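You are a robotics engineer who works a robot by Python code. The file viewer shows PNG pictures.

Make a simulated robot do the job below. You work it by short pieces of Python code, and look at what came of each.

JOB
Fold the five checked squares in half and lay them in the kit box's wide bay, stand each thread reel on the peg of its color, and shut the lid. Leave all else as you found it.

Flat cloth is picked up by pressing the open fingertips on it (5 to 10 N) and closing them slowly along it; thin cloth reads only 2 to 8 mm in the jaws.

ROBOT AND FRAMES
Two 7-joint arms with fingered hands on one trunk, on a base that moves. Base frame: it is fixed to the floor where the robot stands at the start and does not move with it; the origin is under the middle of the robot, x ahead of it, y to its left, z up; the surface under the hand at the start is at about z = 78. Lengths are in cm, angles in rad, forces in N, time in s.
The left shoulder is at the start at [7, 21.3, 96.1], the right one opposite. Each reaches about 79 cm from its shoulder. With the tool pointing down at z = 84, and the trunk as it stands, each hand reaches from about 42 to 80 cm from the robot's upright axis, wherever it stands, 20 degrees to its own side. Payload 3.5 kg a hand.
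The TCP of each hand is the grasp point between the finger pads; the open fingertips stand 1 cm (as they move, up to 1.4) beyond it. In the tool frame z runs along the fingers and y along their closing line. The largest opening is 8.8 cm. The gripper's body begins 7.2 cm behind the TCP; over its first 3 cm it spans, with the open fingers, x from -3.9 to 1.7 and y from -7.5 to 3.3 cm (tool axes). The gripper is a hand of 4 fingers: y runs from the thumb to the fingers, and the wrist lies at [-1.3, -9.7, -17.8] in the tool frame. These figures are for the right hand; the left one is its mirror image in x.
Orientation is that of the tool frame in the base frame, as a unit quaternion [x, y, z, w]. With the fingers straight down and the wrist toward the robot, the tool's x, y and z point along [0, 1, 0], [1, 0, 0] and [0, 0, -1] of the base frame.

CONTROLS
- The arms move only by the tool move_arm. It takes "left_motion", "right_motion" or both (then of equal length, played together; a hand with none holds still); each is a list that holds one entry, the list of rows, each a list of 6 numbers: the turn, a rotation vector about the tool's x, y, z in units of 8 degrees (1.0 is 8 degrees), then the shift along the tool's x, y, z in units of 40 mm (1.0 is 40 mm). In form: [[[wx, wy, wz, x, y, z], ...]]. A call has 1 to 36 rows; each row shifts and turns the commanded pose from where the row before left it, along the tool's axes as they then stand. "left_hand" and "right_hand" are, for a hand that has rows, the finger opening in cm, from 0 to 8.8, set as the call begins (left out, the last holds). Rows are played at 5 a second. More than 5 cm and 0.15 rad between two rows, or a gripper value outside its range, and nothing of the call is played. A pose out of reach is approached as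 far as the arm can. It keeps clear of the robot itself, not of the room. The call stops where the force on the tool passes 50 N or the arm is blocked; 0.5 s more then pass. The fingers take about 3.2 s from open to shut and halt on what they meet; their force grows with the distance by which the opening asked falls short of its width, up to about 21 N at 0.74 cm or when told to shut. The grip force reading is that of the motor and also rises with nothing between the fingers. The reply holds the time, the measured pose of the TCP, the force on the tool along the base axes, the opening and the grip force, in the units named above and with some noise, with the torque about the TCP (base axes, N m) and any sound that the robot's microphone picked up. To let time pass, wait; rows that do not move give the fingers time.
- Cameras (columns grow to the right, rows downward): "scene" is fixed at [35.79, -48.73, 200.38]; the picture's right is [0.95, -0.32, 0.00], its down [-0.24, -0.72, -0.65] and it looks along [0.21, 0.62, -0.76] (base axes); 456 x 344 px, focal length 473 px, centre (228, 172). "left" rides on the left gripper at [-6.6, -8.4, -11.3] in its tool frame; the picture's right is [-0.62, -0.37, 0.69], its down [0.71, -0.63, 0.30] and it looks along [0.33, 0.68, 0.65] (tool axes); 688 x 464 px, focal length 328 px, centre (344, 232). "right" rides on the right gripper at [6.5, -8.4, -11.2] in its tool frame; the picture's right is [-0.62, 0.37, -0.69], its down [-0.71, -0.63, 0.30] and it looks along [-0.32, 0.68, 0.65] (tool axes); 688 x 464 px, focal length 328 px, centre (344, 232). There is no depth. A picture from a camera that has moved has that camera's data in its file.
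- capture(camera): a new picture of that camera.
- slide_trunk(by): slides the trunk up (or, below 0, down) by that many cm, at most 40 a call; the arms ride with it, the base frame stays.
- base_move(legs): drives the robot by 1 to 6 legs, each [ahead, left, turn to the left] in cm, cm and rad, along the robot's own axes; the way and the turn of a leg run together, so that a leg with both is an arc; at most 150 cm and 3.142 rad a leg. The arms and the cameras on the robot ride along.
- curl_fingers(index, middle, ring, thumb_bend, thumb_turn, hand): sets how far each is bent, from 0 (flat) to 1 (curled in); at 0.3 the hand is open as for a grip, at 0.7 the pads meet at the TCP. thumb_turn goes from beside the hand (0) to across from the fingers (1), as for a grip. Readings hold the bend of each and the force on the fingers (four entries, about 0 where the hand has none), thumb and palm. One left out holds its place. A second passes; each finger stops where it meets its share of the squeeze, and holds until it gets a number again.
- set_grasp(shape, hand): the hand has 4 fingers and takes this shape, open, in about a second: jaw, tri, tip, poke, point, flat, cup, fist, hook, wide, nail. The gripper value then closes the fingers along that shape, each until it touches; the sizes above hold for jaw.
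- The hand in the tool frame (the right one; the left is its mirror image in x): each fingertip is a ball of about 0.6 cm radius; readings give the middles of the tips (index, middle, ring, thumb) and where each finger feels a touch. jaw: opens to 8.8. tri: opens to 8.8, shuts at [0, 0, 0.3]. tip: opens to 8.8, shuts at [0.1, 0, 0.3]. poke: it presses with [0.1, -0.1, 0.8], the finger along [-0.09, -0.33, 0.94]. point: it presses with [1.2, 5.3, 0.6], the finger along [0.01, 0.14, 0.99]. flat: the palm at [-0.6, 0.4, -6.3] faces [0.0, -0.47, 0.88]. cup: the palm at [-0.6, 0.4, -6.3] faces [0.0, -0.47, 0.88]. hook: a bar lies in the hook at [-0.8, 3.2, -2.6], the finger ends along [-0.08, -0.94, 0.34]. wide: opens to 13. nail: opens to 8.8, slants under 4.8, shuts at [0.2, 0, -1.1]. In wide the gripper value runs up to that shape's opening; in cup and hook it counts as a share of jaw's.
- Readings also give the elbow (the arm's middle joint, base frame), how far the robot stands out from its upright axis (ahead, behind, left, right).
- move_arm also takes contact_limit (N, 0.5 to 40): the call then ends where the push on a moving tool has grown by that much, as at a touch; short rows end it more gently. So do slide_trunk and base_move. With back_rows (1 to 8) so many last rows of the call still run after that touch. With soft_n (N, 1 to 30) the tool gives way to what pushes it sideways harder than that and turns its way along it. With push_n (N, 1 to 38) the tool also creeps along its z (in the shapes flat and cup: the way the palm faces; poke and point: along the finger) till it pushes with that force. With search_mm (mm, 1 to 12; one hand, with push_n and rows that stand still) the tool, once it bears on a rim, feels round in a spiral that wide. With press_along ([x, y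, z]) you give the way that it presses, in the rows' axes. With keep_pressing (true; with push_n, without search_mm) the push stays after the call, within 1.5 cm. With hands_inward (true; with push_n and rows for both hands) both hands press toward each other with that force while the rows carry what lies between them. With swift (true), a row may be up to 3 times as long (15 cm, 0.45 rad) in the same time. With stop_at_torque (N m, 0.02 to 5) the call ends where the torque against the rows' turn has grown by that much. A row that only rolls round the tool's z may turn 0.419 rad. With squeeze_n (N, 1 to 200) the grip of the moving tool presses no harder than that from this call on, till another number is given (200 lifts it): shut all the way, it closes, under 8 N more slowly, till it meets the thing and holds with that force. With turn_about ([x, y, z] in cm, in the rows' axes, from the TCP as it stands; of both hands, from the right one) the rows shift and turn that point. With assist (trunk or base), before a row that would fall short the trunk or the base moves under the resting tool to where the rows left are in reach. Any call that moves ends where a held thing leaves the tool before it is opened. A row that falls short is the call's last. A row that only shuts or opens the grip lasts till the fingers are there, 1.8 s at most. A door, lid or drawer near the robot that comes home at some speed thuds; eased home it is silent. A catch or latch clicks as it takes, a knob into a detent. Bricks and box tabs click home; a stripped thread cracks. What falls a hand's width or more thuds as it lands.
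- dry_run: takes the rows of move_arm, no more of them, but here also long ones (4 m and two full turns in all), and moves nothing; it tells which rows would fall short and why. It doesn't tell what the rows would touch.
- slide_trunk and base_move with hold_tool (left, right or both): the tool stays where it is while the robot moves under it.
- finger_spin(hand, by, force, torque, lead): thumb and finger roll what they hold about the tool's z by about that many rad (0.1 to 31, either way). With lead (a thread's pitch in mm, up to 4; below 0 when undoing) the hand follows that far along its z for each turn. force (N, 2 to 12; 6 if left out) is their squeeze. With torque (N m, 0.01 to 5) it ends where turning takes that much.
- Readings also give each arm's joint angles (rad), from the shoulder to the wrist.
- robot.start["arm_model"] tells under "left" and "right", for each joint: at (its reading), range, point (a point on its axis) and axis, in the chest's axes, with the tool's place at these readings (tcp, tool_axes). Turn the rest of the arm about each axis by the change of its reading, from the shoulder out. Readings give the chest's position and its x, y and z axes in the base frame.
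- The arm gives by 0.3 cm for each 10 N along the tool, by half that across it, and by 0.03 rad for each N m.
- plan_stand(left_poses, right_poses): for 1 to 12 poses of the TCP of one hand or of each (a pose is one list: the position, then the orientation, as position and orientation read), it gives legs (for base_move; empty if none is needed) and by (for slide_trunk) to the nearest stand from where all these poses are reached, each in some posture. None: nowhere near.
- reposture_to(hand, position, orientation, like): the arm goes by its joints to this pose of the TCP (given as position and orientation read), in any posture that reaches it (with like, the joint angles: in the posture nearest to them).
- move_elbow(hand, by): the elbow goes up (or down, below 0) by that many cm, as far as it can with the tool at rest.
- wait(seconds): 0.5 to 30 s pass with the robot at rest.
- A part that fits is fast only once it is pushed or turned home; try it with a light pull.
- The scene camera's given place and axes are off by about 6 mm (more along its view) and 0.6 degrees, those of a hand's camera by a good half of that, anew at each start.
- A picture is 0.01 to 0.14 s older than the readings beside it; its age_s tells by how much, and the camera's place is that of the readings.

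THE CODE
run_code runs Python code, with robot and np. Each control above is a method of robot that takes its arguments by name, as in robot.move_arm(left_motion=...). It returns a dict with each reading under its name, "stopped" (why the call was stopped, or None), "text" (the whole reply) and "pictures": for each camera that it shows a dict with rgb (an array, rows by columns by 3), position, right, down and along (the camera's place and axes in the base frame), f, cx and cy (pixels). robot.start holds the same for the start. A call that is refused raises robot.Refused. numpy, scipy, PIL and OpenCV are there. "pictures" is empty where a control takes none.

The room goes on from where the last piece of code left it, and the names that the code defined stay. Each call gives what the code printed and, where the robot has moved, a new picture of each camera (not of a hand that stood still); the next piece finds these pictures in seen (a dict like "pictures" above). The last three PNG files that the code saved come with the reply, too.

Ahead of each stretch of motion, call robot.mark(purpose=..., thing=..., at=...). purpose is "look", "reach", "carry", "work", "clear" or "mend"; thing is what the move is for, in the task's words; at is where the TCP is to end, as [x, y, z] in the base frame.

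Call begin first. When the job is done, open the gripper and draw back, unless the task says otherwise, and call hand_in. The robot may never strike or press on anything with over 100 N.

Request:
begin()

```text
The code runs in /workdir/runs/start0.
clock: 0.0
left_position: [41.3, 38.12, 115.7]
left_orientation: [0.707, 0.707, 0.004, 0.001]
left_ft_force: [0.0, 0.0, 0.0]
left_moment: [0.0, 0.0, 0.0]
left_width: 8.77
left_grip_force: 0.0
left_shape: jaw
left_bend: [0.3, 0.3, 0.3, 0.3, 0.97]
left_finger forces: [0.0, 0.0, 0.0, 0.1, 0.0, 0.0]
left_fingertips: [[-0.49, 4.99, 0.19], [0.97, 4.98, 0.24], [2.32, 5.02, -0.04], [0.08, -4.98, 0.04]]
left_joint angles: [2.969, 0.04, -1.058, 1.141, -1.452, -0.89, 0.532]
left_elbow: [13.4, 25.02, 124.79]
right_position: [52.57, -4.68, 117.65]
right_orientation: [0.706, 0.708, 0.001, 0.001]
right_ft_force: [0.0, 0.0, 0.0]
right_moment: [0.0, 0.0, 0.0]
right_width: 8.77
right_grip_force: 0.0
right_shape: jaw
right_bend: [0.3, 0.3, 0.3, 0.3, 0.97]
right_finger forces: [0.0, 0.1, 0.0, 0.0, 0.0, 0.1]
right_fingertips: [[0.41, 4.89, 0.17], [-0.87, 4.95, 0.28], [-2.3, 4.93, 0.11], [-0.03, -4.96, 0.14]]
right_joint angles: [2.669, -0.188, -0.072, 0.524, -1.065, -1.403, 1.197]
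right_elbow: [22.79, -16.01, 120.6]
trunk travel left (down, up): [-52.4, 31.6]
robot x, y, heading: [-0.14, 0.27, -0.0]
stands out: [59.0, 26.0, 48.0, 27.0]
chest position: [0.24, 0.1, 96.1]
chest axes: [[1.0, 0.0, -0.0025], [0.0, 1.0, -0.001], [0.0025, 0.001, 1.0]]
at 0 s; pictures: scene, right, left
```

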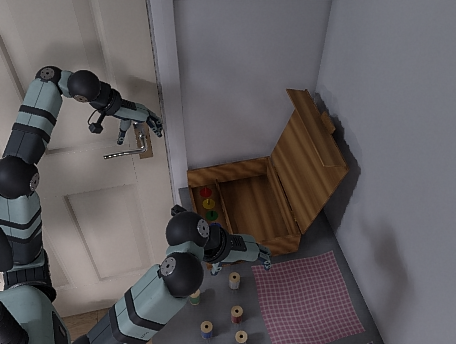

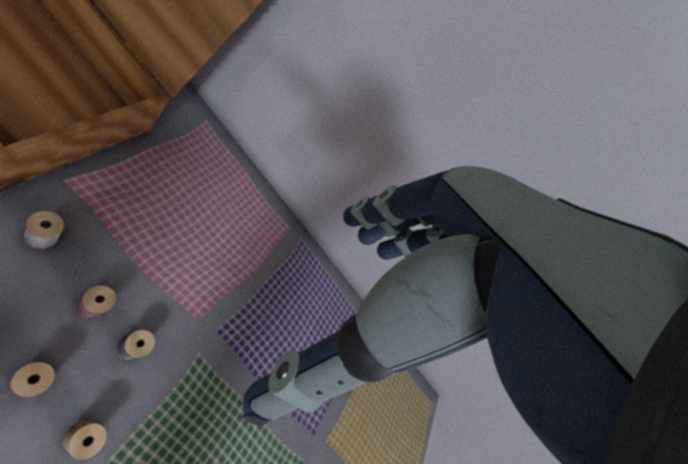

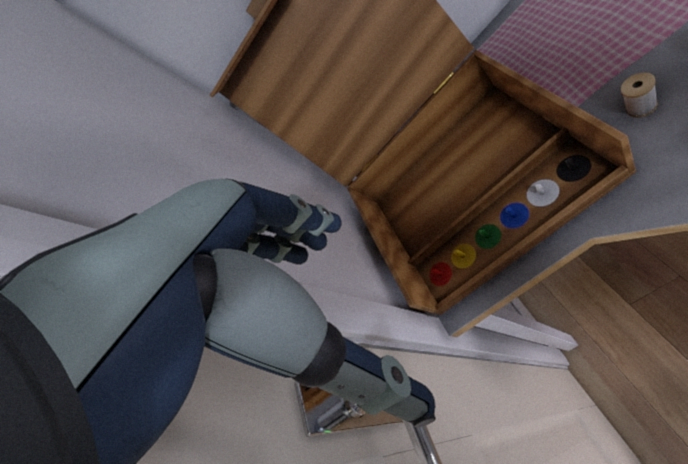

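```python
import numpy as np, cv2
from PIL import Image
print(robot.start.keys())
P=robot.start['pictures']
for k,v in P.items():
    print(k,{a:b for a,b in v.items() if a!='rgb'})
def save(pic,name,scale=2,crop=None,gam=1.0):
    im=pic['rgb'] if isinstance(pic,dict) else pic
    im=np.asarray(im)
    if crop: im=im[crop[1]:crop[3],crop[0]:crop[2]]
    im=cv2.resize(im,None,fx=scale,fy=scale,interpolation=cv2.INTER_CUBIC)
    if gam!=1.0: im=(255*(im/255.)**gam).astype(np.uint8)
    Image.fromarray(im).save(name)
save(P['scene'],'s.png',3,gam=0.7)
save(P['left'],'l.png',2,gam=0.7)
save(P['right'],'r.png',2,gam=0.7)
print(robot.start['arm_model'])
print(robot.start['text'])
```

```text
dict_keys(['stopped', 'text', 'clock', 'left_position', 'left_orientation', 'left_ft_force', 'left_moment', 'left_width', 'left_grip_force', 'left_shape', 'left_bend', 'left_finger forces', 'left_fingertips', 'left_joint angles', 'left_elbow', 'right_position', 'right_orientation', 'right_ft_force', 'right_moment', 'right_width', 'right_grip_force', 'right_shape', 'right_bend', 'right_finger forces', 'right_fingertips', 'right_joint angles', 'right_elbow', 'trunk travel left (down, up)', 'robot x, y, heading', 'stands out', 'chest position', 'chest axes', 'pictures', 'arm_model'])
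scene {'position': array([ 35.79, -48.73, 200.38]), 'right': array([ 0.9479, -0.3186,  0.    ]), 'down': array([-0.242 , -0.7201, -0.6503]), 'along': array([ 0.2072,  0.6164, -0.7597]), 'f': 472.6, 'cx': 228.0, 'cy': 172.0, 'age_s': 0.081}
right {'position': array([ 44.16,   1.81, 128.75]), 'right': array([ 0.3671, -0.6192,  0.6942]), 'down': array([-0.6282, -0.7154, -0.306 ]), 'along': array([ 0.6861, -0.3237, -0.6515]), 'f': 327.7, 'cx': 344.0, 'cy': 232.0, 'age_s': 0.022}
left {'position': array([ 32.89,  31.47, 126.81]), 'right': array([-0.3634, -0.616 , -0.6989]), 'down': array([-0.6284,  0.7159, -0.3042]), 'along': array([ 0.6878,  0.3287, -0.6472]), 'f': 327.7, 'cx': 344.0, 'cy': 232.0, 'age_s': 0.04}
{'left': {'at': [2.96898, 0.04084, -1.05697, 1.14075, -1.45299, -0.88994, 0.53163], 'range': [[-1.15192, 2.96706], [-0.40143, 2.56563], [-2.56563, 2.56563], [0.03491, 2.51327], [-1.46608, 1.46608], [-2.00713, 2.00713], [-3.00197, 3.00197]], 'point': [[6.76, 14.44, 0.05], [6.76, 21.19, 0.05], [8.26, 21.54, 8.77], [13.14, 24.88, 28.78], [24.21, 41.84, 38.24], [30.82, 39.0, 37.58], [34.19, 39.03, 33.22]], 'axis': [[0.0, -1.0, -0.001], [-0.9856, -0.0002, 0.1693], [-0.1692, -0.0399, -0.9848], [-0.8617, 0.491, 0.1282], [-0.0457, -0.3265, 0.9441], [-0.4006, -0.8598, -0.3167], [-0.6115, -0.0065, 0.7912]], 'slides': [False, False, False, False, False, False, False], 'tcp': [40.73, 37.88, 19.9], 'tool_axes': [[-0.0006, 1.0, 0.0078], [0.9999, 0.0005, 0.0122], [0.0122, 0.0078, -0.9999]]}, 'right': {'at': [2.66878, -0.1878, -0.07103, 0.52395, -1.06483, -1.40359, 1.1973], 'range': [[-1.15192, 2.96706], [-0.40143, 2.56563], [-2.56563, 2.56563], [0.03491, 2.51327], [-1.46608, 1.46608], [-2.00713, 2.00713], [-3.00197, 3.00197]], 'point': [[6.76, -14.64, 0.02], [6.76, -21.39, 0.01], [10.7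, -19.74, 7.77], [22.49, -16.11, 24.59], [39.36, -12.87, 38.88], [42.14, -6.23, 39.52], [45.49, -6.21, 35.16]], 'axis': [[0.0, -1.0, -0.001], [0.8914, 0.0005, -0.4532], [0.4452, 0.1858, 0.876], [-0.0211, 0.9801, -0.1972], [0.5523, -0.153, -0.8195], [0.7391, -0.3647, 0.5663], [0.6088, 0.0021, -0.7933]], 'slides': [False, False, False, False, False, False, False], 'tcp': [51.99, -4.92, 21.83], 'tool_axes': [[-0.0014, 1.0, 0.0015], [1.0, 0.0014, 0.0088], [0.0088, 0.0016, -1.0]]}}
clock: 0.0
left_position: [41.3, 38.12, 115.7]
left_orientation: [0.707, 0.707, 0.004, 0.001]
left_ft_force: [0.0, 0.0, 0.0]
left_moment: [0.0, 0.0, 0.0]
left_width: 8.77
left_grip_force: 0.0
left_shape: jaw
left_bend: [0.3, 0.3, 0.3, 0.3, 0.97]
left_finger forces: [0.0, 0.0, 0.0, 0.1, 0.0, 0.0]
left_fingertips: [[-0.49, 4.99, 0.19], [0.97, 4.98, 0.24], [2.32, 5.02, -0.04], [0.08, -4.98, 0.04]]
left_joint angles: [2.969, 0.04, -1.058, 1.141, -1.452, -0.89, 0.532]
left_elbow: [13.4, 25.02, 124.79]
right_position: [52.57, -4.68, 117.65]
right_orientation: [0.706, 0.708, 0.001, 0.001]
right_ft_force: [0.0, 0.0, 0.0]
right_moment: [0.0, 0.0, 0.0]
right_width: 8.77
right_grip_force: 0.0
right_shape: jaw
right_bend: [0.3, 0.3, 0.3, 0.3, 0.97]
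right_finger forces: [0.0, 0.1, 0.0, 0.0, 0.0, 0.1]
right_fingertips: [[0.41, 4.89, 0.17], [-0.87, 4.95, 0.28], [-2.3, 4.93, 0.11], [-0.03, -4.96, 0.14]]
right_joint angles: [2.669, -0.188, -0.072, 0.524, -1.065, -1.403, 1.197]
right_elbow: [22.79, -16.01, 120.6]
trunk travel left (down, up): [-52.4, 31.6]
robot x, y, heading: [-0.14, 0.27, -0.0]
stands out: [59.0, 26.0, 48.0, 27.0]
chest position: [0.24, 0.1, 96.1]
chest axes: [[1.0, 0.0, -0.0025], [0.0, 1.0, -0.001], [0.0025, 0.001, 1.0]]
at 0 s; pictures: s.png, l.png, r.png
```

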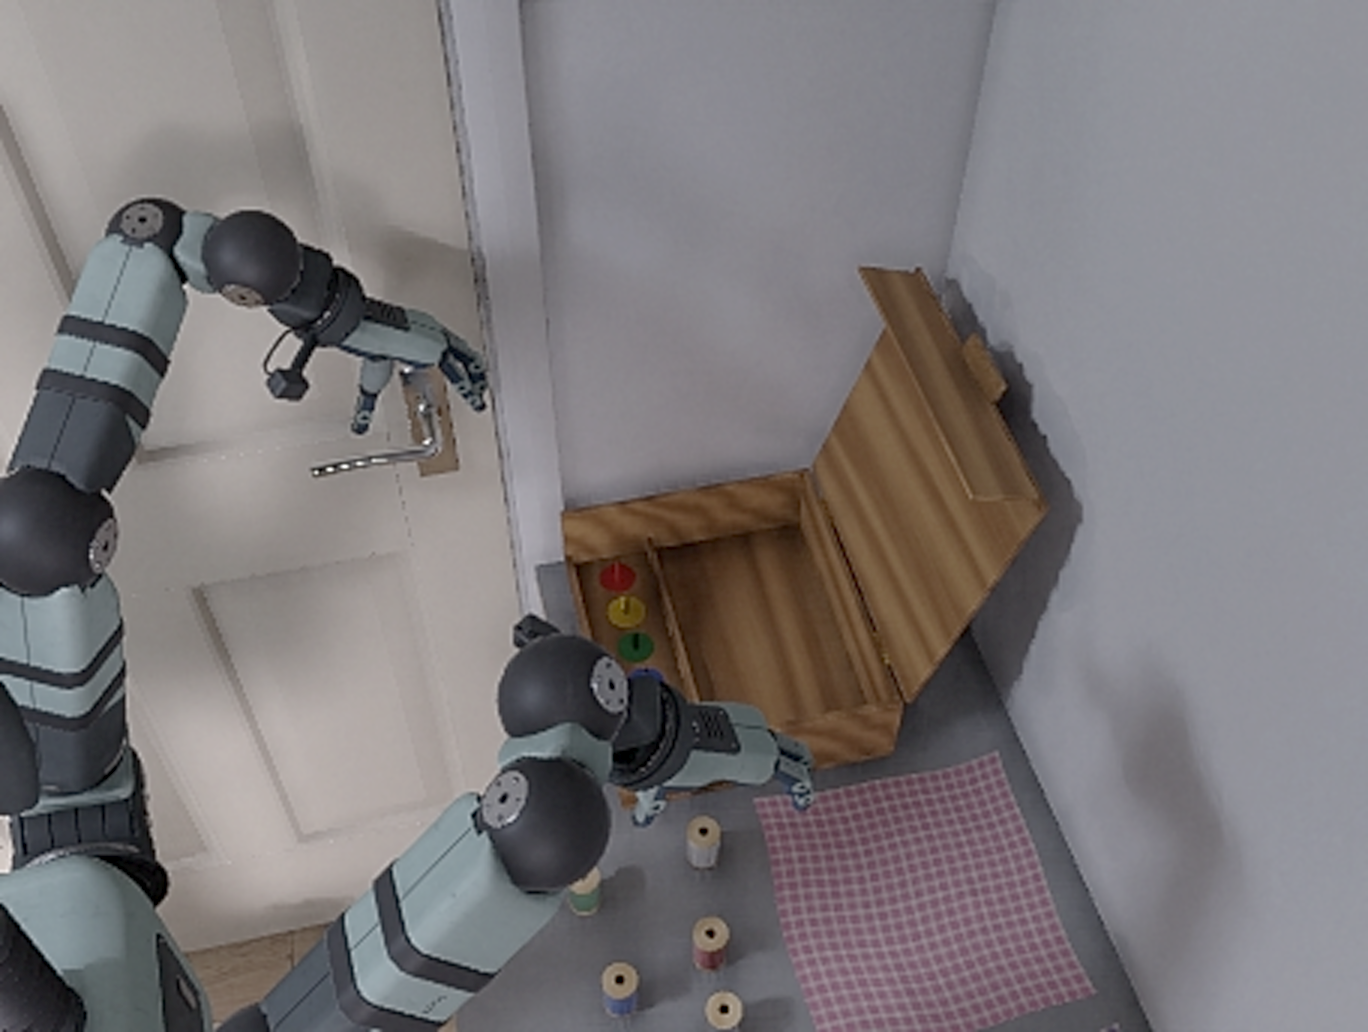

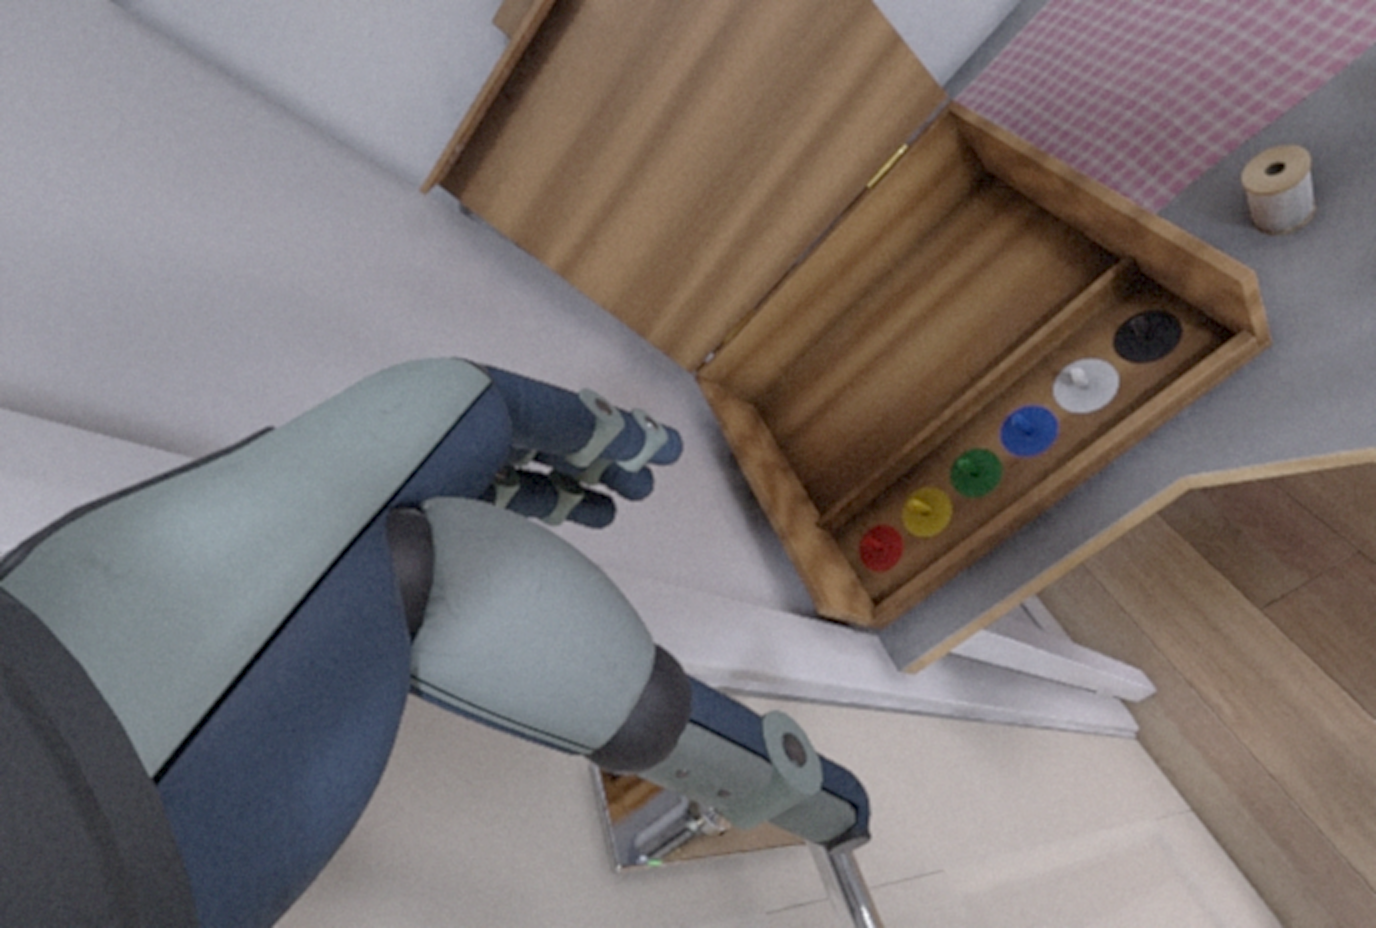

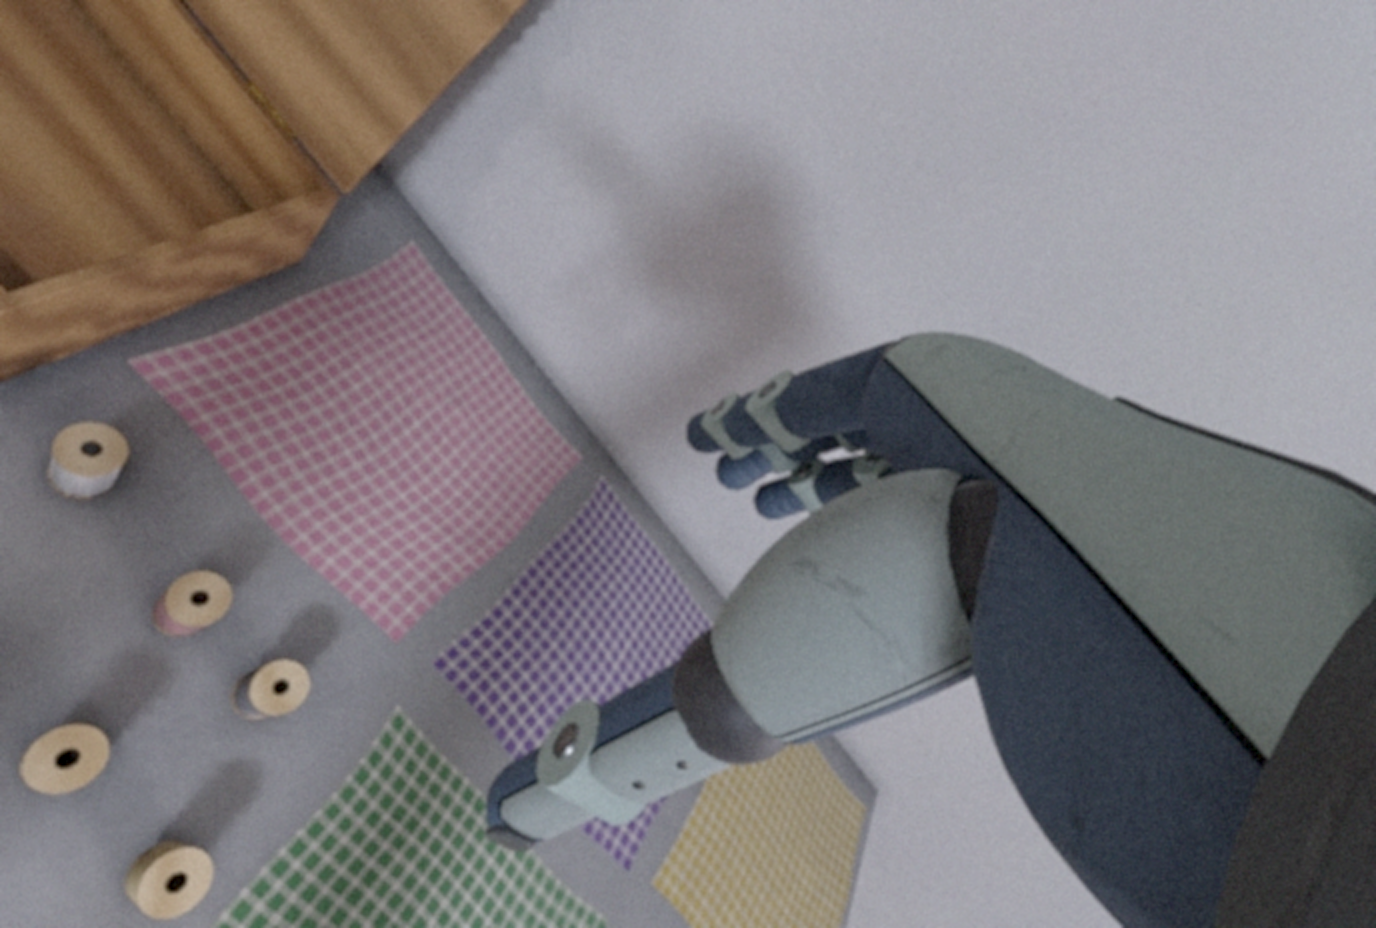

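```python
from scipy.spatial.transform import Rotation as Rot
def ray(pic,u,v):
    d=np.array(pic['along'])+np.array(pic['right'])*(u-pic['cx'])/pic['f']+np.array(pic['down'])*(v-pic['cy'])/pic['f']
    return np.array(pic['position'],float),d/np.linalg.norm(d)
def onz(pic,u,v,z=78.):
    o,d=ray(pic,u,v); return o+d*(z-o[2])/d[2]
def proj(pic,p):
    q=np.asarray(p,float)-pic['position']
    w=q@pic['along']
    return np.stack([pic['cx']+pic['f']*(q@pic['right'])/w, pic['cy']+pic['f']*(q@pic['down'])/w],-1)
def tri(obs):
    A=np.zeros((3,3));b=np.zeros(3)
    for pic,u,v in obs:
        o,d=ray(pic,u,v);M=np.eye(3)-np.outer(d,d);A+=M;b+=M@o
    p=np.linalg.solve(A,b)
    res=[float(np.linalg.norm(np.cross(p-ray(*x)[0],ray(*x)[1]))) for x in obs]
    return p.round(2),np.round(res,2)
def top(pic,z=78.,xr=(20,100),yr=(-80,55),s=8,gam=0.75,grid=10):
    xs=np.arange(xr[1],xr[0],-1/s); ys=np.arange(yr[1],yr[0],-1/s)
    X,Y=np.meshgrid(xs,ys,indexing='ij')
    pts=np.stack([X,Y,np.full_like(X,z)],-1)
    uv=proj(pic,pts).astype(np.float32)-0.5
    w=(pts-pic['position'])@pic['along']
    im=cv2.remap(np.asarray(pic['rgb']),uv[...,0],uv[...,1],cv2.INTER_CUBIC)
    im[w<=0]=0
    im=np.ascontiguousarray((255*(im/255.)**gam).astype(np.uint8))
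    if grid:
        for x in np.arange(np.ceil(xr[0]/grid)*grid,xr[1],grid):
            r=int(round((xr[1]-x)*s)); cv2.line(im,(0,r),(im.shape[1],r),(0,255,255),1); cv2.putText(im,'%g'%x,(2,r-2),0,0.45,(255,255,0),1)
        for y in np.arange(np.ceil(yr[0]/grid)*grid,yr[1],grid):
            c=int(round((yr[1]-y)*s)); cv2.line(im,(c,0),(c,im.shape[0]),(0,255,255),1); cv2.putText(im,'%g'%y,(c+2,12),0,0.45,(255,255,0),1)
    return im
for k in P: Image.fromarray(top(P[k],s=10)).save(k+'_top.png')
# triangulate the white reel's top hole
print(tri([(P['scene'],703/3,831/3),(P['left'],1275/2,168/2),(P['right'],91/2,449/2)]))
print('pink corner',tri([(P['scene'],754/3,800/3),(P['right'],130/2,360/2)]))
print('pink corner',tri([(P['scene'],998/3,753/3),(P['right'],415/2,241/2)]))
print('pink corner',tri([(P['scene'],1096/3,993/3),(P['right'],582/2,458/2)]))
print('red',tri([(P['scene'],617/3,577/3),(P['left'],881/2,548/2)]))
print('yellow',tri([(P['scene'],626/3,612/3),(P['left'],927/2,512/2)]))
print('green',tri([(P['scene'],636/3,647/3),(P['left'],976/2,473/2)]))
print('box back left top',tri([(P['scene'],809/3,470/3),(P['left'],697/2,374/2)]))
print('box back right top',tri([(P['scene'],902/3,703/3),(P['left'],950/2,104/2),(P['right'],338/2,195/2)]))
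print('box front left top',tri([(P['scene'],563/3,513/3),(P['left'],820/2,612/2)]))
print('lid lip left',tri([(P['scene'],861/3,268/3),(P['left'],424/2,191/2)]))
```

```text
(array([57.48, 10.52, 82.95]), array([0.48, 0.33, 0.53]))
pink corner (array([65.06, 15.81, 75.1 ]), array([0.4, 0.4]))
pink corner (array([89.65, 12.25, 77.17]), array([0.62, 0.62]))
pink corner (array([ 86.64, -13.04,  77.17]), array([0.36, 0.36]))
red (array([59.45, 44.11, 78.94]), array([0.29, 0.29]))
yellow (array([59.07, 39.43, 78.72]), array([0.32, 0.32]))
green (array([58.72, 34.75, 78.63]), array([0.28, 0.28]))
box back left top (array([81.74, 45.35, 87.36]), array([0.4, 0.4]))
box back right top (array([79.03, 15.28, 86.98]), array([0.57, 0.27, 0.52]))
box front left top (array([55.05, 48.62, 86.24]), array([0.24, 0.24]))
lid lip left (array([ 84.37,  44.31, 115.32]), array([0.36, 0.36]))
at 0 s; pictures: scene_top.png, right_top.png, left_top.png
```

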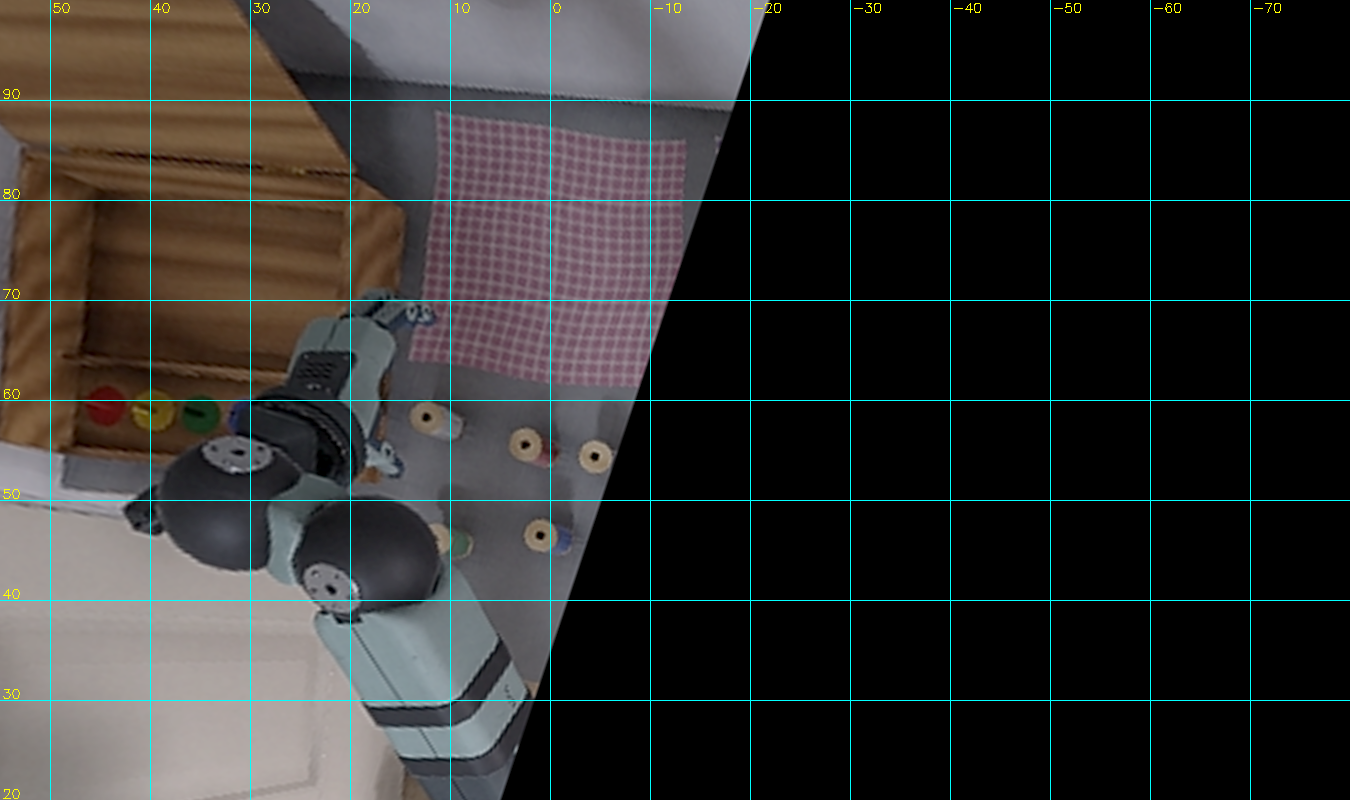

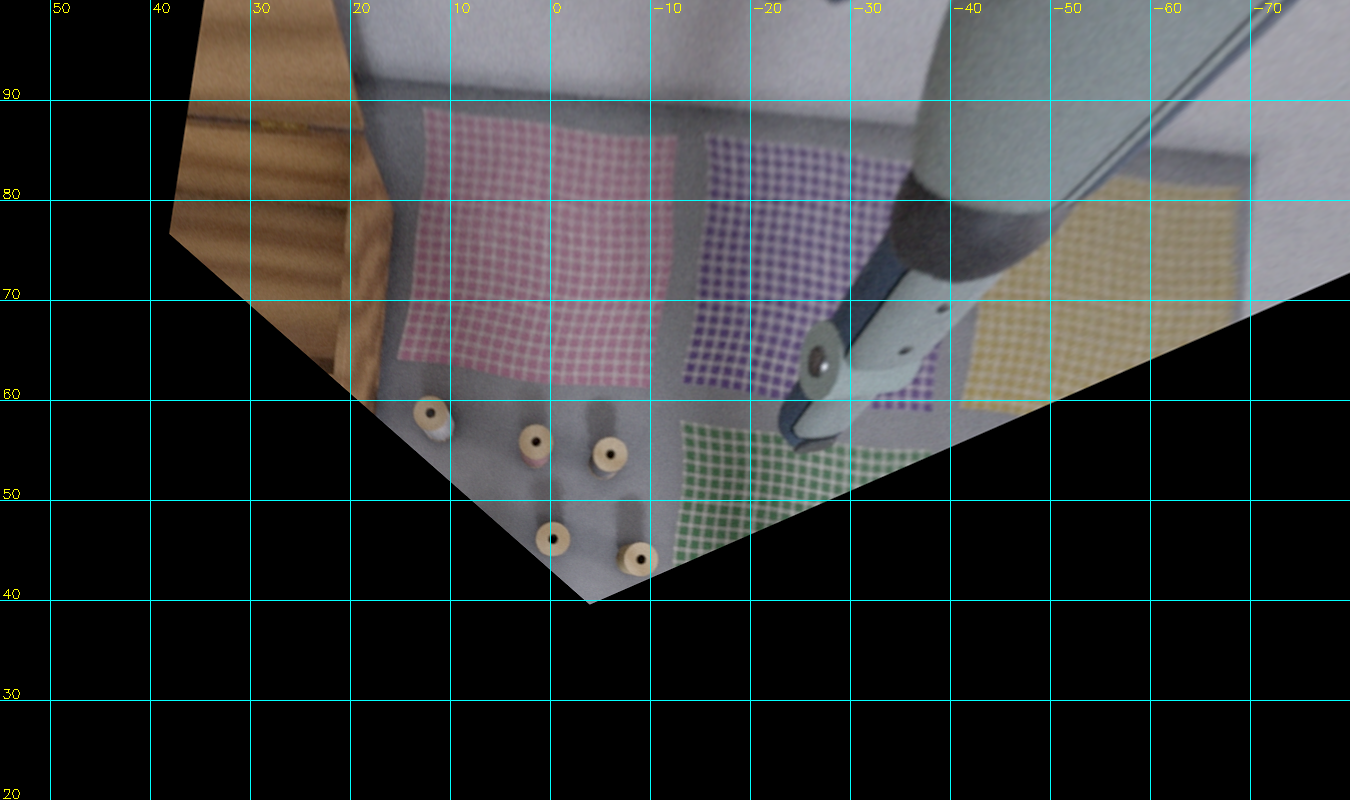

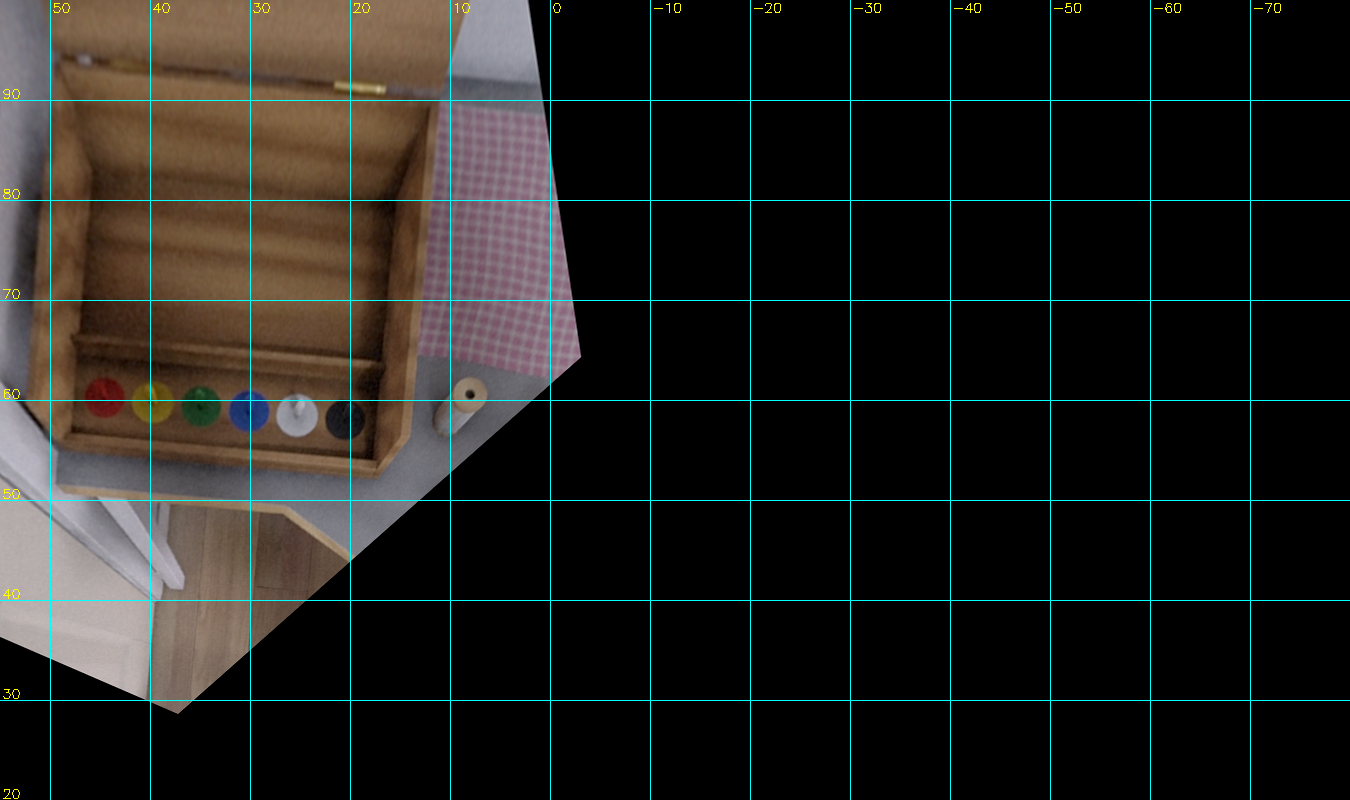

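```python
S=robot.start
def avgcap(cam,n=6):
    ims=[]
    for i in range(n):
        r=robot.capture(camera=cam); p=r['pictures'][cam]; ims.append(p['rgb'].astype(np.float32))
    p=dict(p); p['rgb']=np.clip(np.mean(ims,0),0,255).astype(np.uint8); return p
P0={k:avgcap(k) for k in ['scene','left','right']}
print(robot.capture(camera='scene')['text'])
save(P0['scene'],'s.png',6,crop=(80,100,300,290),gam=0.7)
save(P0['scene'],'s2.png',6,crop=(0,200,220,344),gam=0.6)
save(P0['left'],'l.png',4,crop=(330,30,688,340),gam=0.6)
def Rdown(yaw=0.,pitch=0.,roll=0.):
    # yaw about base z; pitch>0: fingers point forward; roll>0: fingers point to the left
    R0=np.array([[0,1,0],[1,0,0],[0,0,-1.]]).T
    return Rot.from_euler('z',yaw,degrees=True).as_matrix()@Rot.from_euler('y',-pitch,degrees=True).as_matrix()@Rot.from_euler('x',roll,degrees=True).as_matrix()@R0
def pose(p,R): return list(map(float,p))+list(map(float,Rot.from_matrix(R).as_quat()))
R=Rdown(-5)
print(robot.plan_stand(left_poses=[pose([76,11,79],R),pose([76,11,100],R)],right_poses=[pose([74.5,-8,79],R),pose([74.5,-8,100],R)]))
print(robot.plan_stand(left_poses=[pose([77,41,92],R),pose([66,42,80],R)],right_poses=[pose([75.5,22,92],R),pose([64.5,23,80],R)]))
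```

```text
taken
{'stopped': None, 'text': 'legs: [[15.0, 0.0, 0.0]]\nby: 10.0', 'legs': [[15.0, 0.0, 0.0]], 'by': 10.0, 'pictures': {}}
{'stopped': None, 'text': 'legs: [[22.5, 15.0, 0.0]]\nby: 0.0', 'legs': [[22.5, 15.0, 0.0]], 'by': 0.0, 'pictures': {}}
at 0 s; pictures: scene, s.png, s2.png, l.png
```

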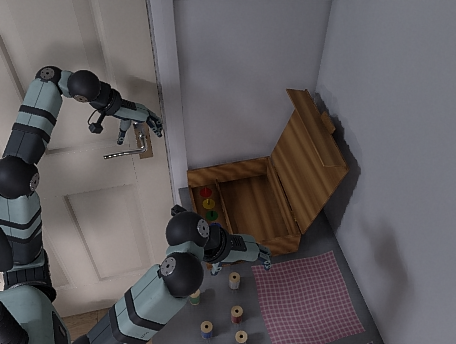

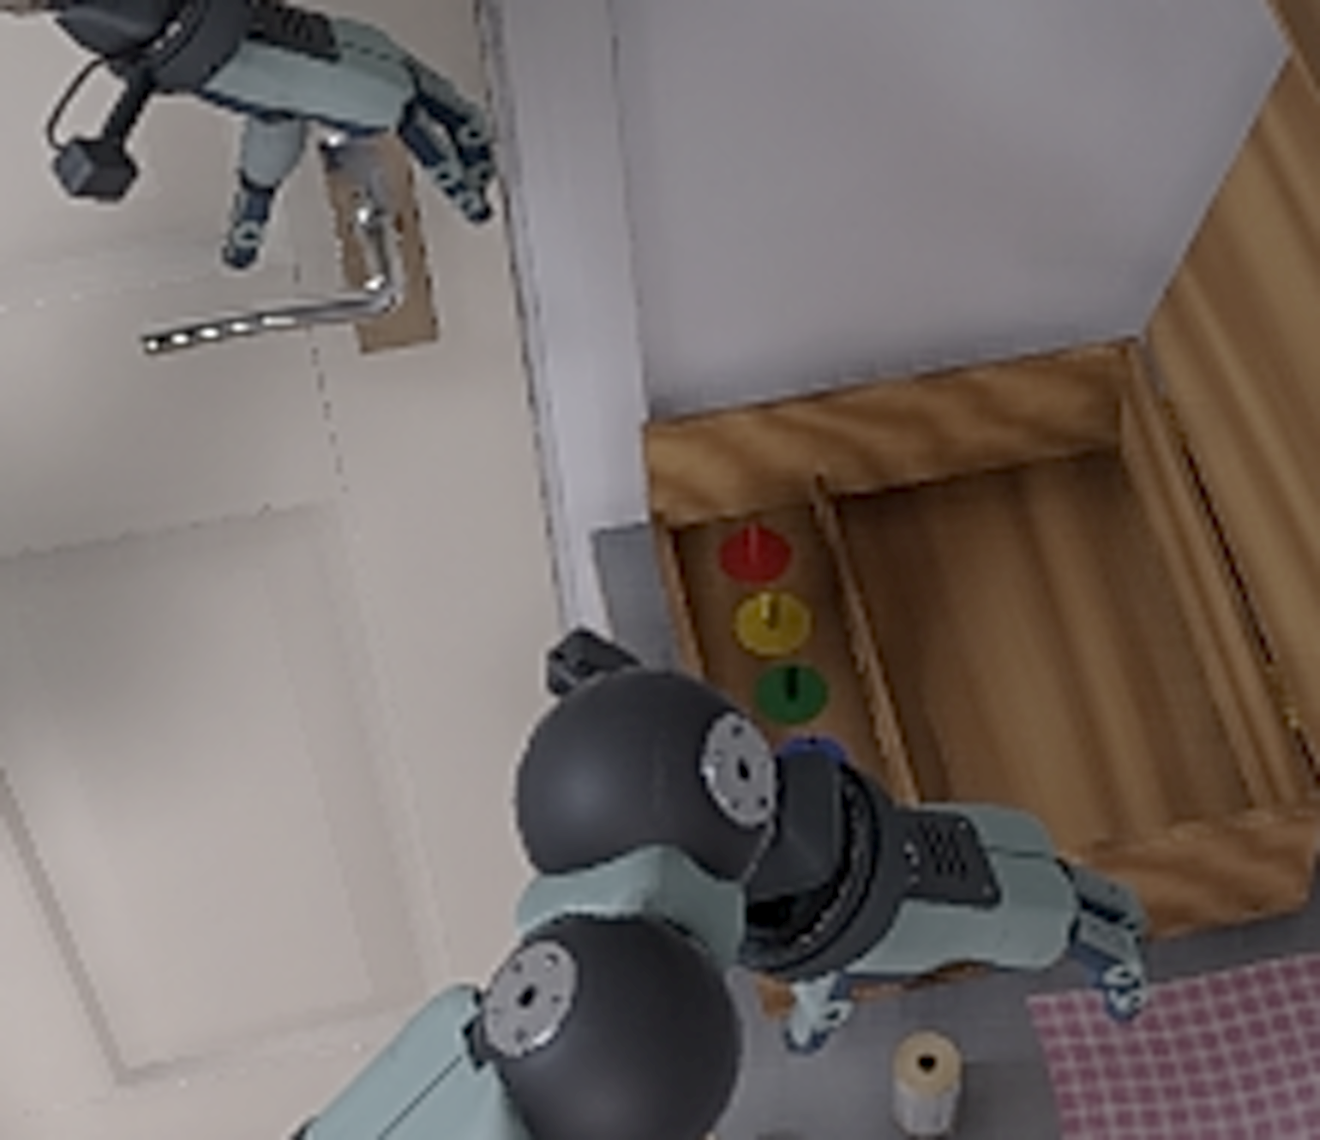

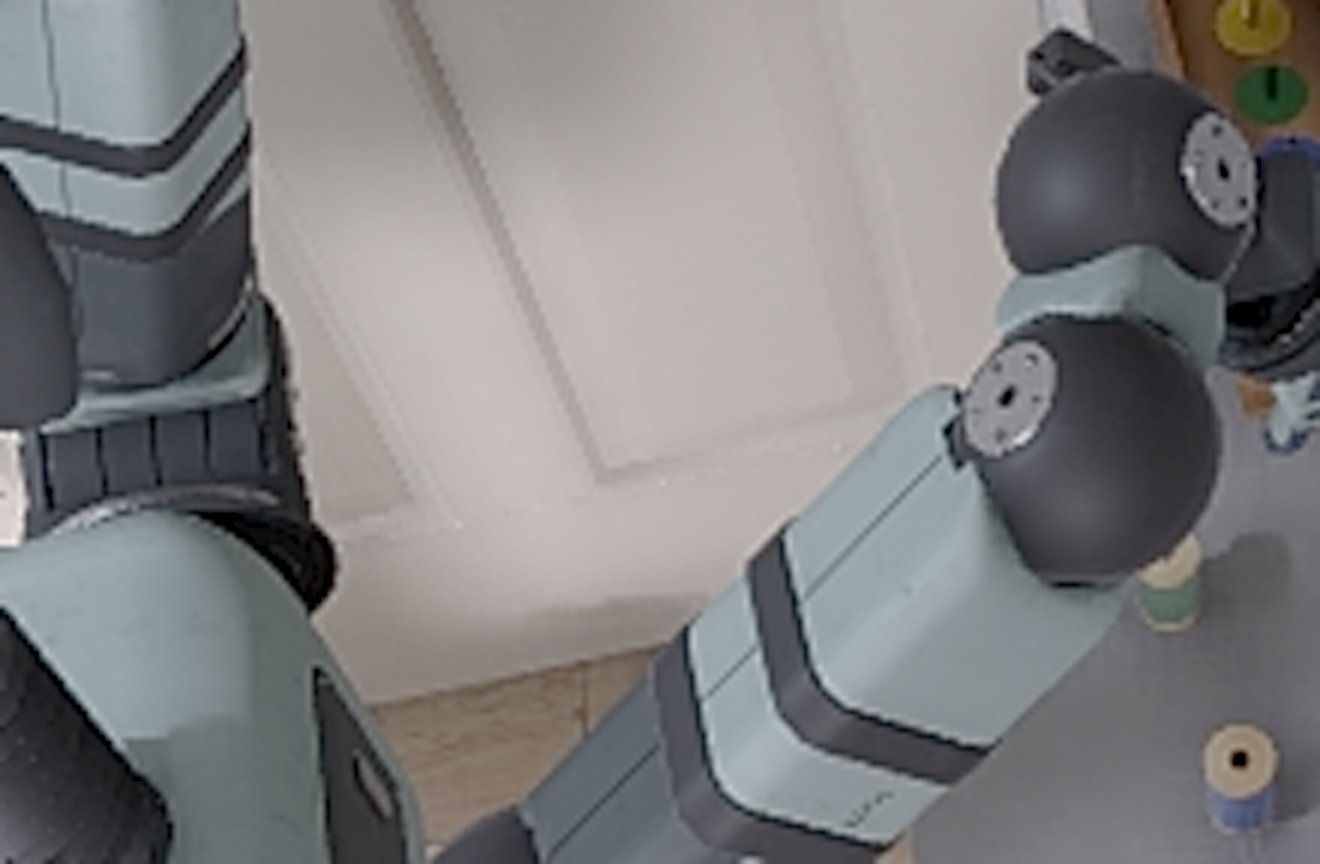

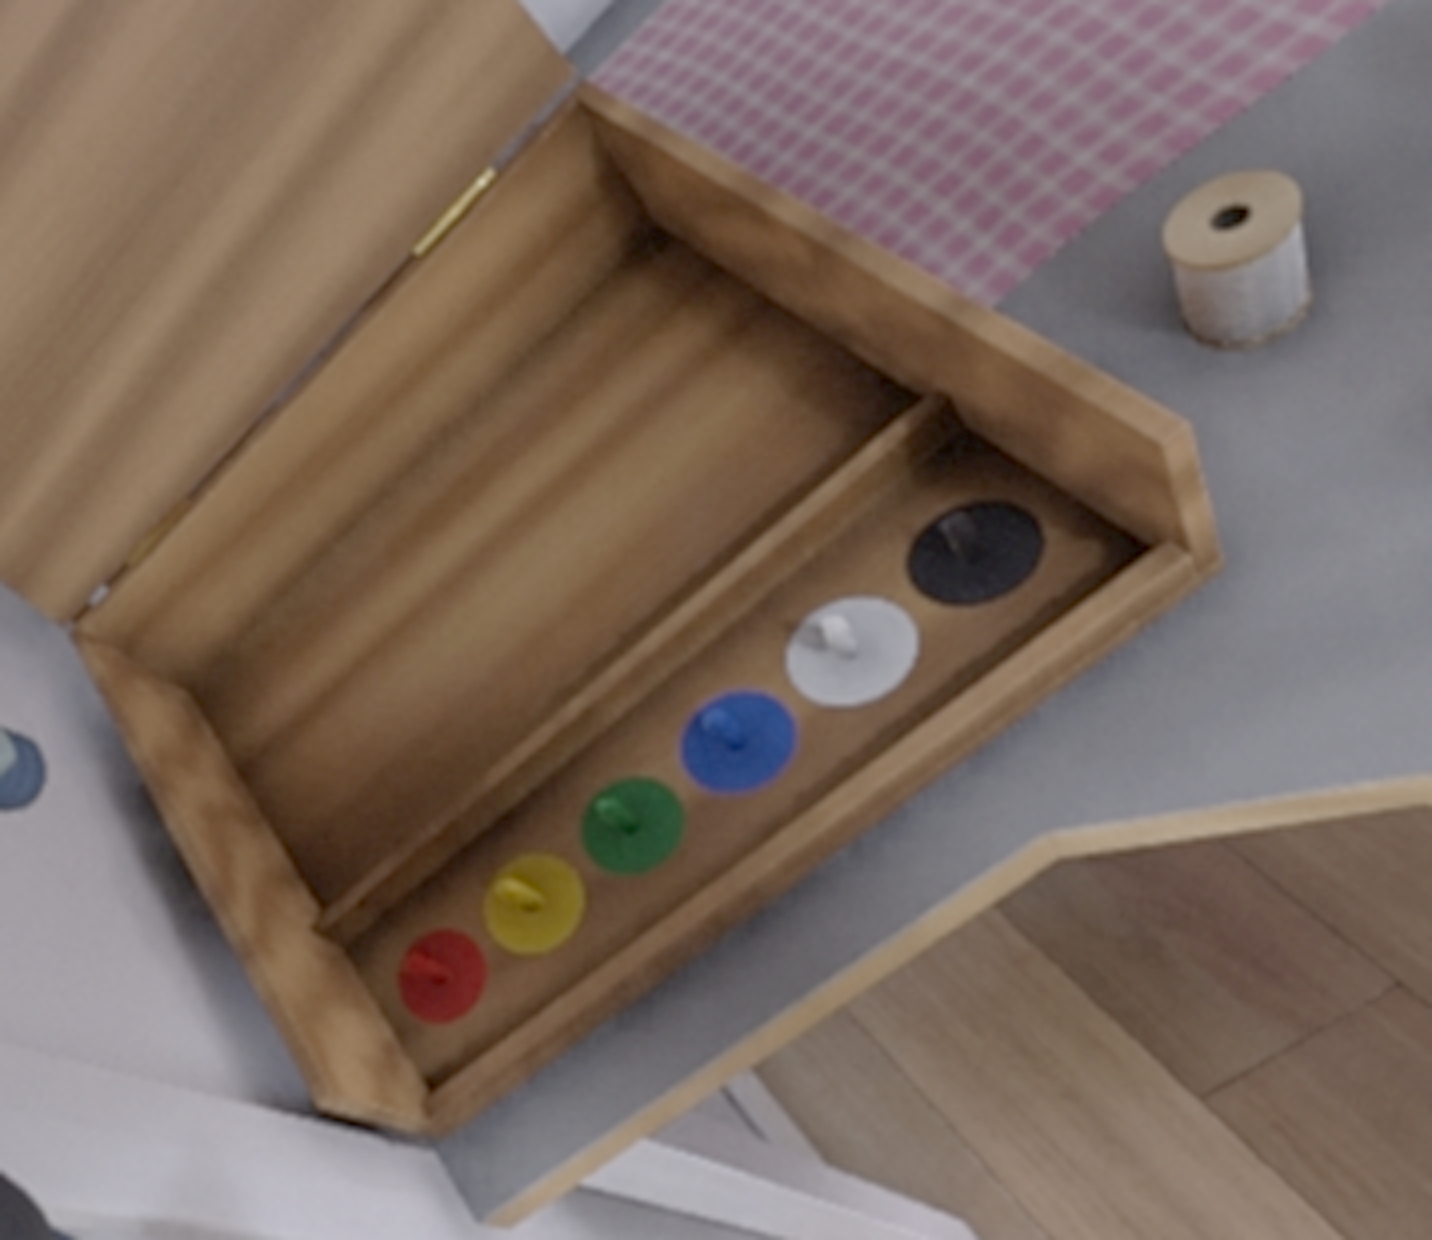

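```python
sc,lc,rc=P0['scene'],P0['left'],P0['right']
fs=lambda u,v:(sc,80+u/6,100+v/6)
fl=lambda u,v:(lc,330+u/4,30+v/4)
print('door bottom',onz(sc,370/6,200+705/6,0),onz(sc,660/6,200+645/6,0))
print('door bottom L',onz(lc,1140/2,735/2,0),onz(lc,1280/2,925/2,0))
print('leg foot',onz(lc,1150/2,690/2,0))
print('handle plate lower corners',tri([fs(438,338),(lc,618/2,870/2)]),tri([fs(438,338),(lc,810/2,845/2)]))
print('handle bend',tri([fs(385,298),(lc,830/2,850/2)]))
print('table corner',tri([fs(593,533),fl(490,1218)]))
print('div left top',tri([fs(820,478),fl(320,920)]))
print('box FL top',tri([fs(644,428),fl(318,1108)]))
print('box BL top',tri([fs(1140,340),fl(72,628)]))
print('front wall L top',tri([fs(658,512),fl(428,1095)]))
print('floor BL',tri([fs(1118,452),fl(190,690)]))
for n,a,b in [('red',(755,556),(442,975)),('yel',(772,626),(533,903)),('grn',(791,695),(633,825))]:
    print(n,tri([fs(*a),fl(*b)]))
for n,a,b in [('red tip',(755,530),(415,962)),('yel tip',(770,598),(507,886)),('grn tip',(791,672),(607,805))]:
    print(n,tri([fs(*a),fl(*b)]))
for z in [78.8]:
  for n,b in [('red',(442,975)),('yel',(533,903)),('grn',(633,825)),('blu',(738,741)),('wht',(852,650)),('blk',(975,552)),('floorBR',(655,230)),('floorBL',(190,690))]:
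    print(n,onz(*fl(*b),z).round(2))
for z in [86.5]:
  for n,b in [('FL',(318,1108)),('BL',(72,628)),('BR',(585,80)),('FR',(1188,420))]:
    print(n,onz(*fl(*b),z).round(2))
for z in [81.5,82.5]:
  for n,b in [('divL',(320,920)),('divR',(938,397)),('fwL',(428,1095)),('fwR',(1180,545))]:
    print(z,n,onz(*fl(*b),z).round(2))
print('table edge',onz(*fl(490,1218)),onz(*fl(1050,835)),onz(*fl(1430,778)))
AM=S['arm_model']
def fk(hand,q):
    m=AM[hand]; T=np.eye(4); pts=[]; axs=[]
    for i in range(7):
        p=np.array(m['point'][i]);a=np.array(m['axis'][i]);a=a/np.linalg.norm(a)
        pts.append(T[:3,:3]@p+T[:3,3]); axs.append(T[:3,:3]@a)
        Ri=Rot.from_rotvec(a*(q[i]-m['at'][i])).as_matrix()
        Ti=np.eye(4);Ti[:3,:3]=Ri;Ti[:3,3]=p-Ri@p
        T=T@Ti
    tcp=T[:3,:3]@np.array(m['tcp'])+T[:3,3]
    A=np.array(m['tool_axes']).T; U,_,Vt=np.linalg.svd(A); A=U@Vt
    return tcp,T[:3,:3]@A,np.array(pts),np.array(axs)
for h in ['left','right']:
    t,Rr,pts,axs=fk(h,np.zeros(7)); print(h,t.round(1),'\n',Rr.round(2),'\n',pts.round(1),'\n',axs.round(2))
```

```text
door bottom [-6.15222882 57.07115884  0.        ] [ 1.48532841e+01  5.49361022e+01 -2.84217094e-14]
door bottom L [50.80970626 51.667765    0.        ] [25.88403963 54.90759086  0.        ]
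leg foot [54.78752497 45.86857397  0.        ]
handle plate lower corners (array([ 42.62,  47.26, 105.46]), array([5.53, 5.53])) (array([45.71, 62.24, 81.09]), array([0.71, 0.71]))
handle bend (array([42.01, 52.78, 94.52]), array([1.36, 1.36]))
table corner (array([51.48, 48.96, 77.85]), array([0.06, 0.06]))
div left top (array([63.85, 46.06, 81.5 ]), array([0.27, 0.27]))
box FL top (array([55.01, 48.78, 86.06]), array([0.34, 0.34]))
box BL top (array([81.89, 45.42, 87.3 ]), array([0.44, 0.44]))
front wall L top (array([54.94, 46.78, 81.24]), array([0.31, 0.31]))
floor BL (array([81.03, 44.87, 79.09]), array([0.62, 0.62]))
red (array([59.52, 44.09, 78.81]), array([0.33, 0.33]))
yel (array([59.1 , 39.41, 78.65]), array([0.39, 0.39]))
grn (array([58.66, 34.68, 78.7 ]), array([0.31, 0.31]))
red tip (array([59.56, 44.07, 81.03]), array([0.27, 0.27]))
yel tip (array([58.99, 39.3 , 81.23]), array([0.33, 0.33]))
grn tip (array([58.72, 34.62, 80.89]), array([0.36, 0.36]))
red [59.85 44.31 78.8 ]
yel [59.4 39.6 78.8]
grn [58.91 34.82 78.8 ]
blu [58.5 30.1 78.8]
wht [58.07 25.36 78.8 ]
blk [57.65 20.65 78.8 ]
floorBR [78.96 15.99 78.8 ]
floorBL [82.01 45.45 78.8 ]
FL [55.07 48.86 86.5 ]
BL [83.42 46.1  86.5 ]
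BR [80.08 14.64 86.5 ]
FR [52.34 17.05 86.5 ]
81.5 divL [64.11 46.27 81.5 ]
81.5 divR [61.28 17.72 81.5 ]
81.5 fwL [55.1 46.9 81.5]
81.5 fwR [52.09 18.35 81.5 ]
82.5 divL [63.43 45.94 82.5 ]
82.5 divR [60.65 18.02 82.5 ]
82.5 fwL [54.61 46.56 82.5 ]
82.5 fwR [51.66 18.64 82.5 ]
table edge [51.4828773  48.94726024 78.        ] [49.35797241 26.36913317 78.        ] [44.31215701 19.6167773  78.        ]
left [  4.   20.  -78.9] 
 [[-0.   0.8 -0.6]
 [ 1.   0.   0. ]
 [ 0.  -0.6 -0.8]] 
 [[  6.8  14.4   0. ]
 [  6.8  21.2   0.1]
 [  6.8  21.2  -8.8]
 [  3.9  21.2 -29.5]
 [  6.9  21.2 -51.6]
 [  6.9  21.2 -58.8]
 [  6.9  21.2 -64.4]] 
 [[ 0. -1. -0.]
 [ 1. -0.  0.]
 [-0. -0.  1.]
 [-0.  1.  0.]
 [ 1.  0.  0.]
 [ 0. -1. -0.]
 [-0. -0.  1.]]
right [  4.  -20.1 -78.9] 
 [[-0.   0.8 -0.6]
 [ 1.   0.   0. ]
 [ 0.  -0.6 -0.8]] 
 [[  6.8 -14.6   0. ]
 [  6.8 -21.4   0. ]
 [  6.8 -21.4  -8.8]
 [  3.9 -21.4 -29.5]
 [  6.9 -21.3 -51.7]
 [  6.9 -21.3 -58.9]
 [  6.9 -21.3 -64.4]] 
 [[ 0. -1. -0.]
 [-1.  0. -0.]
 [ 0.  0. -1.]
 [-0.  1.  0.]
 [-1. -0. -0.]
 [ 0. -1. -0.]
 [ 0.  0. -1.]]
at 0 s; pictures: none, as the robot has not moved
```

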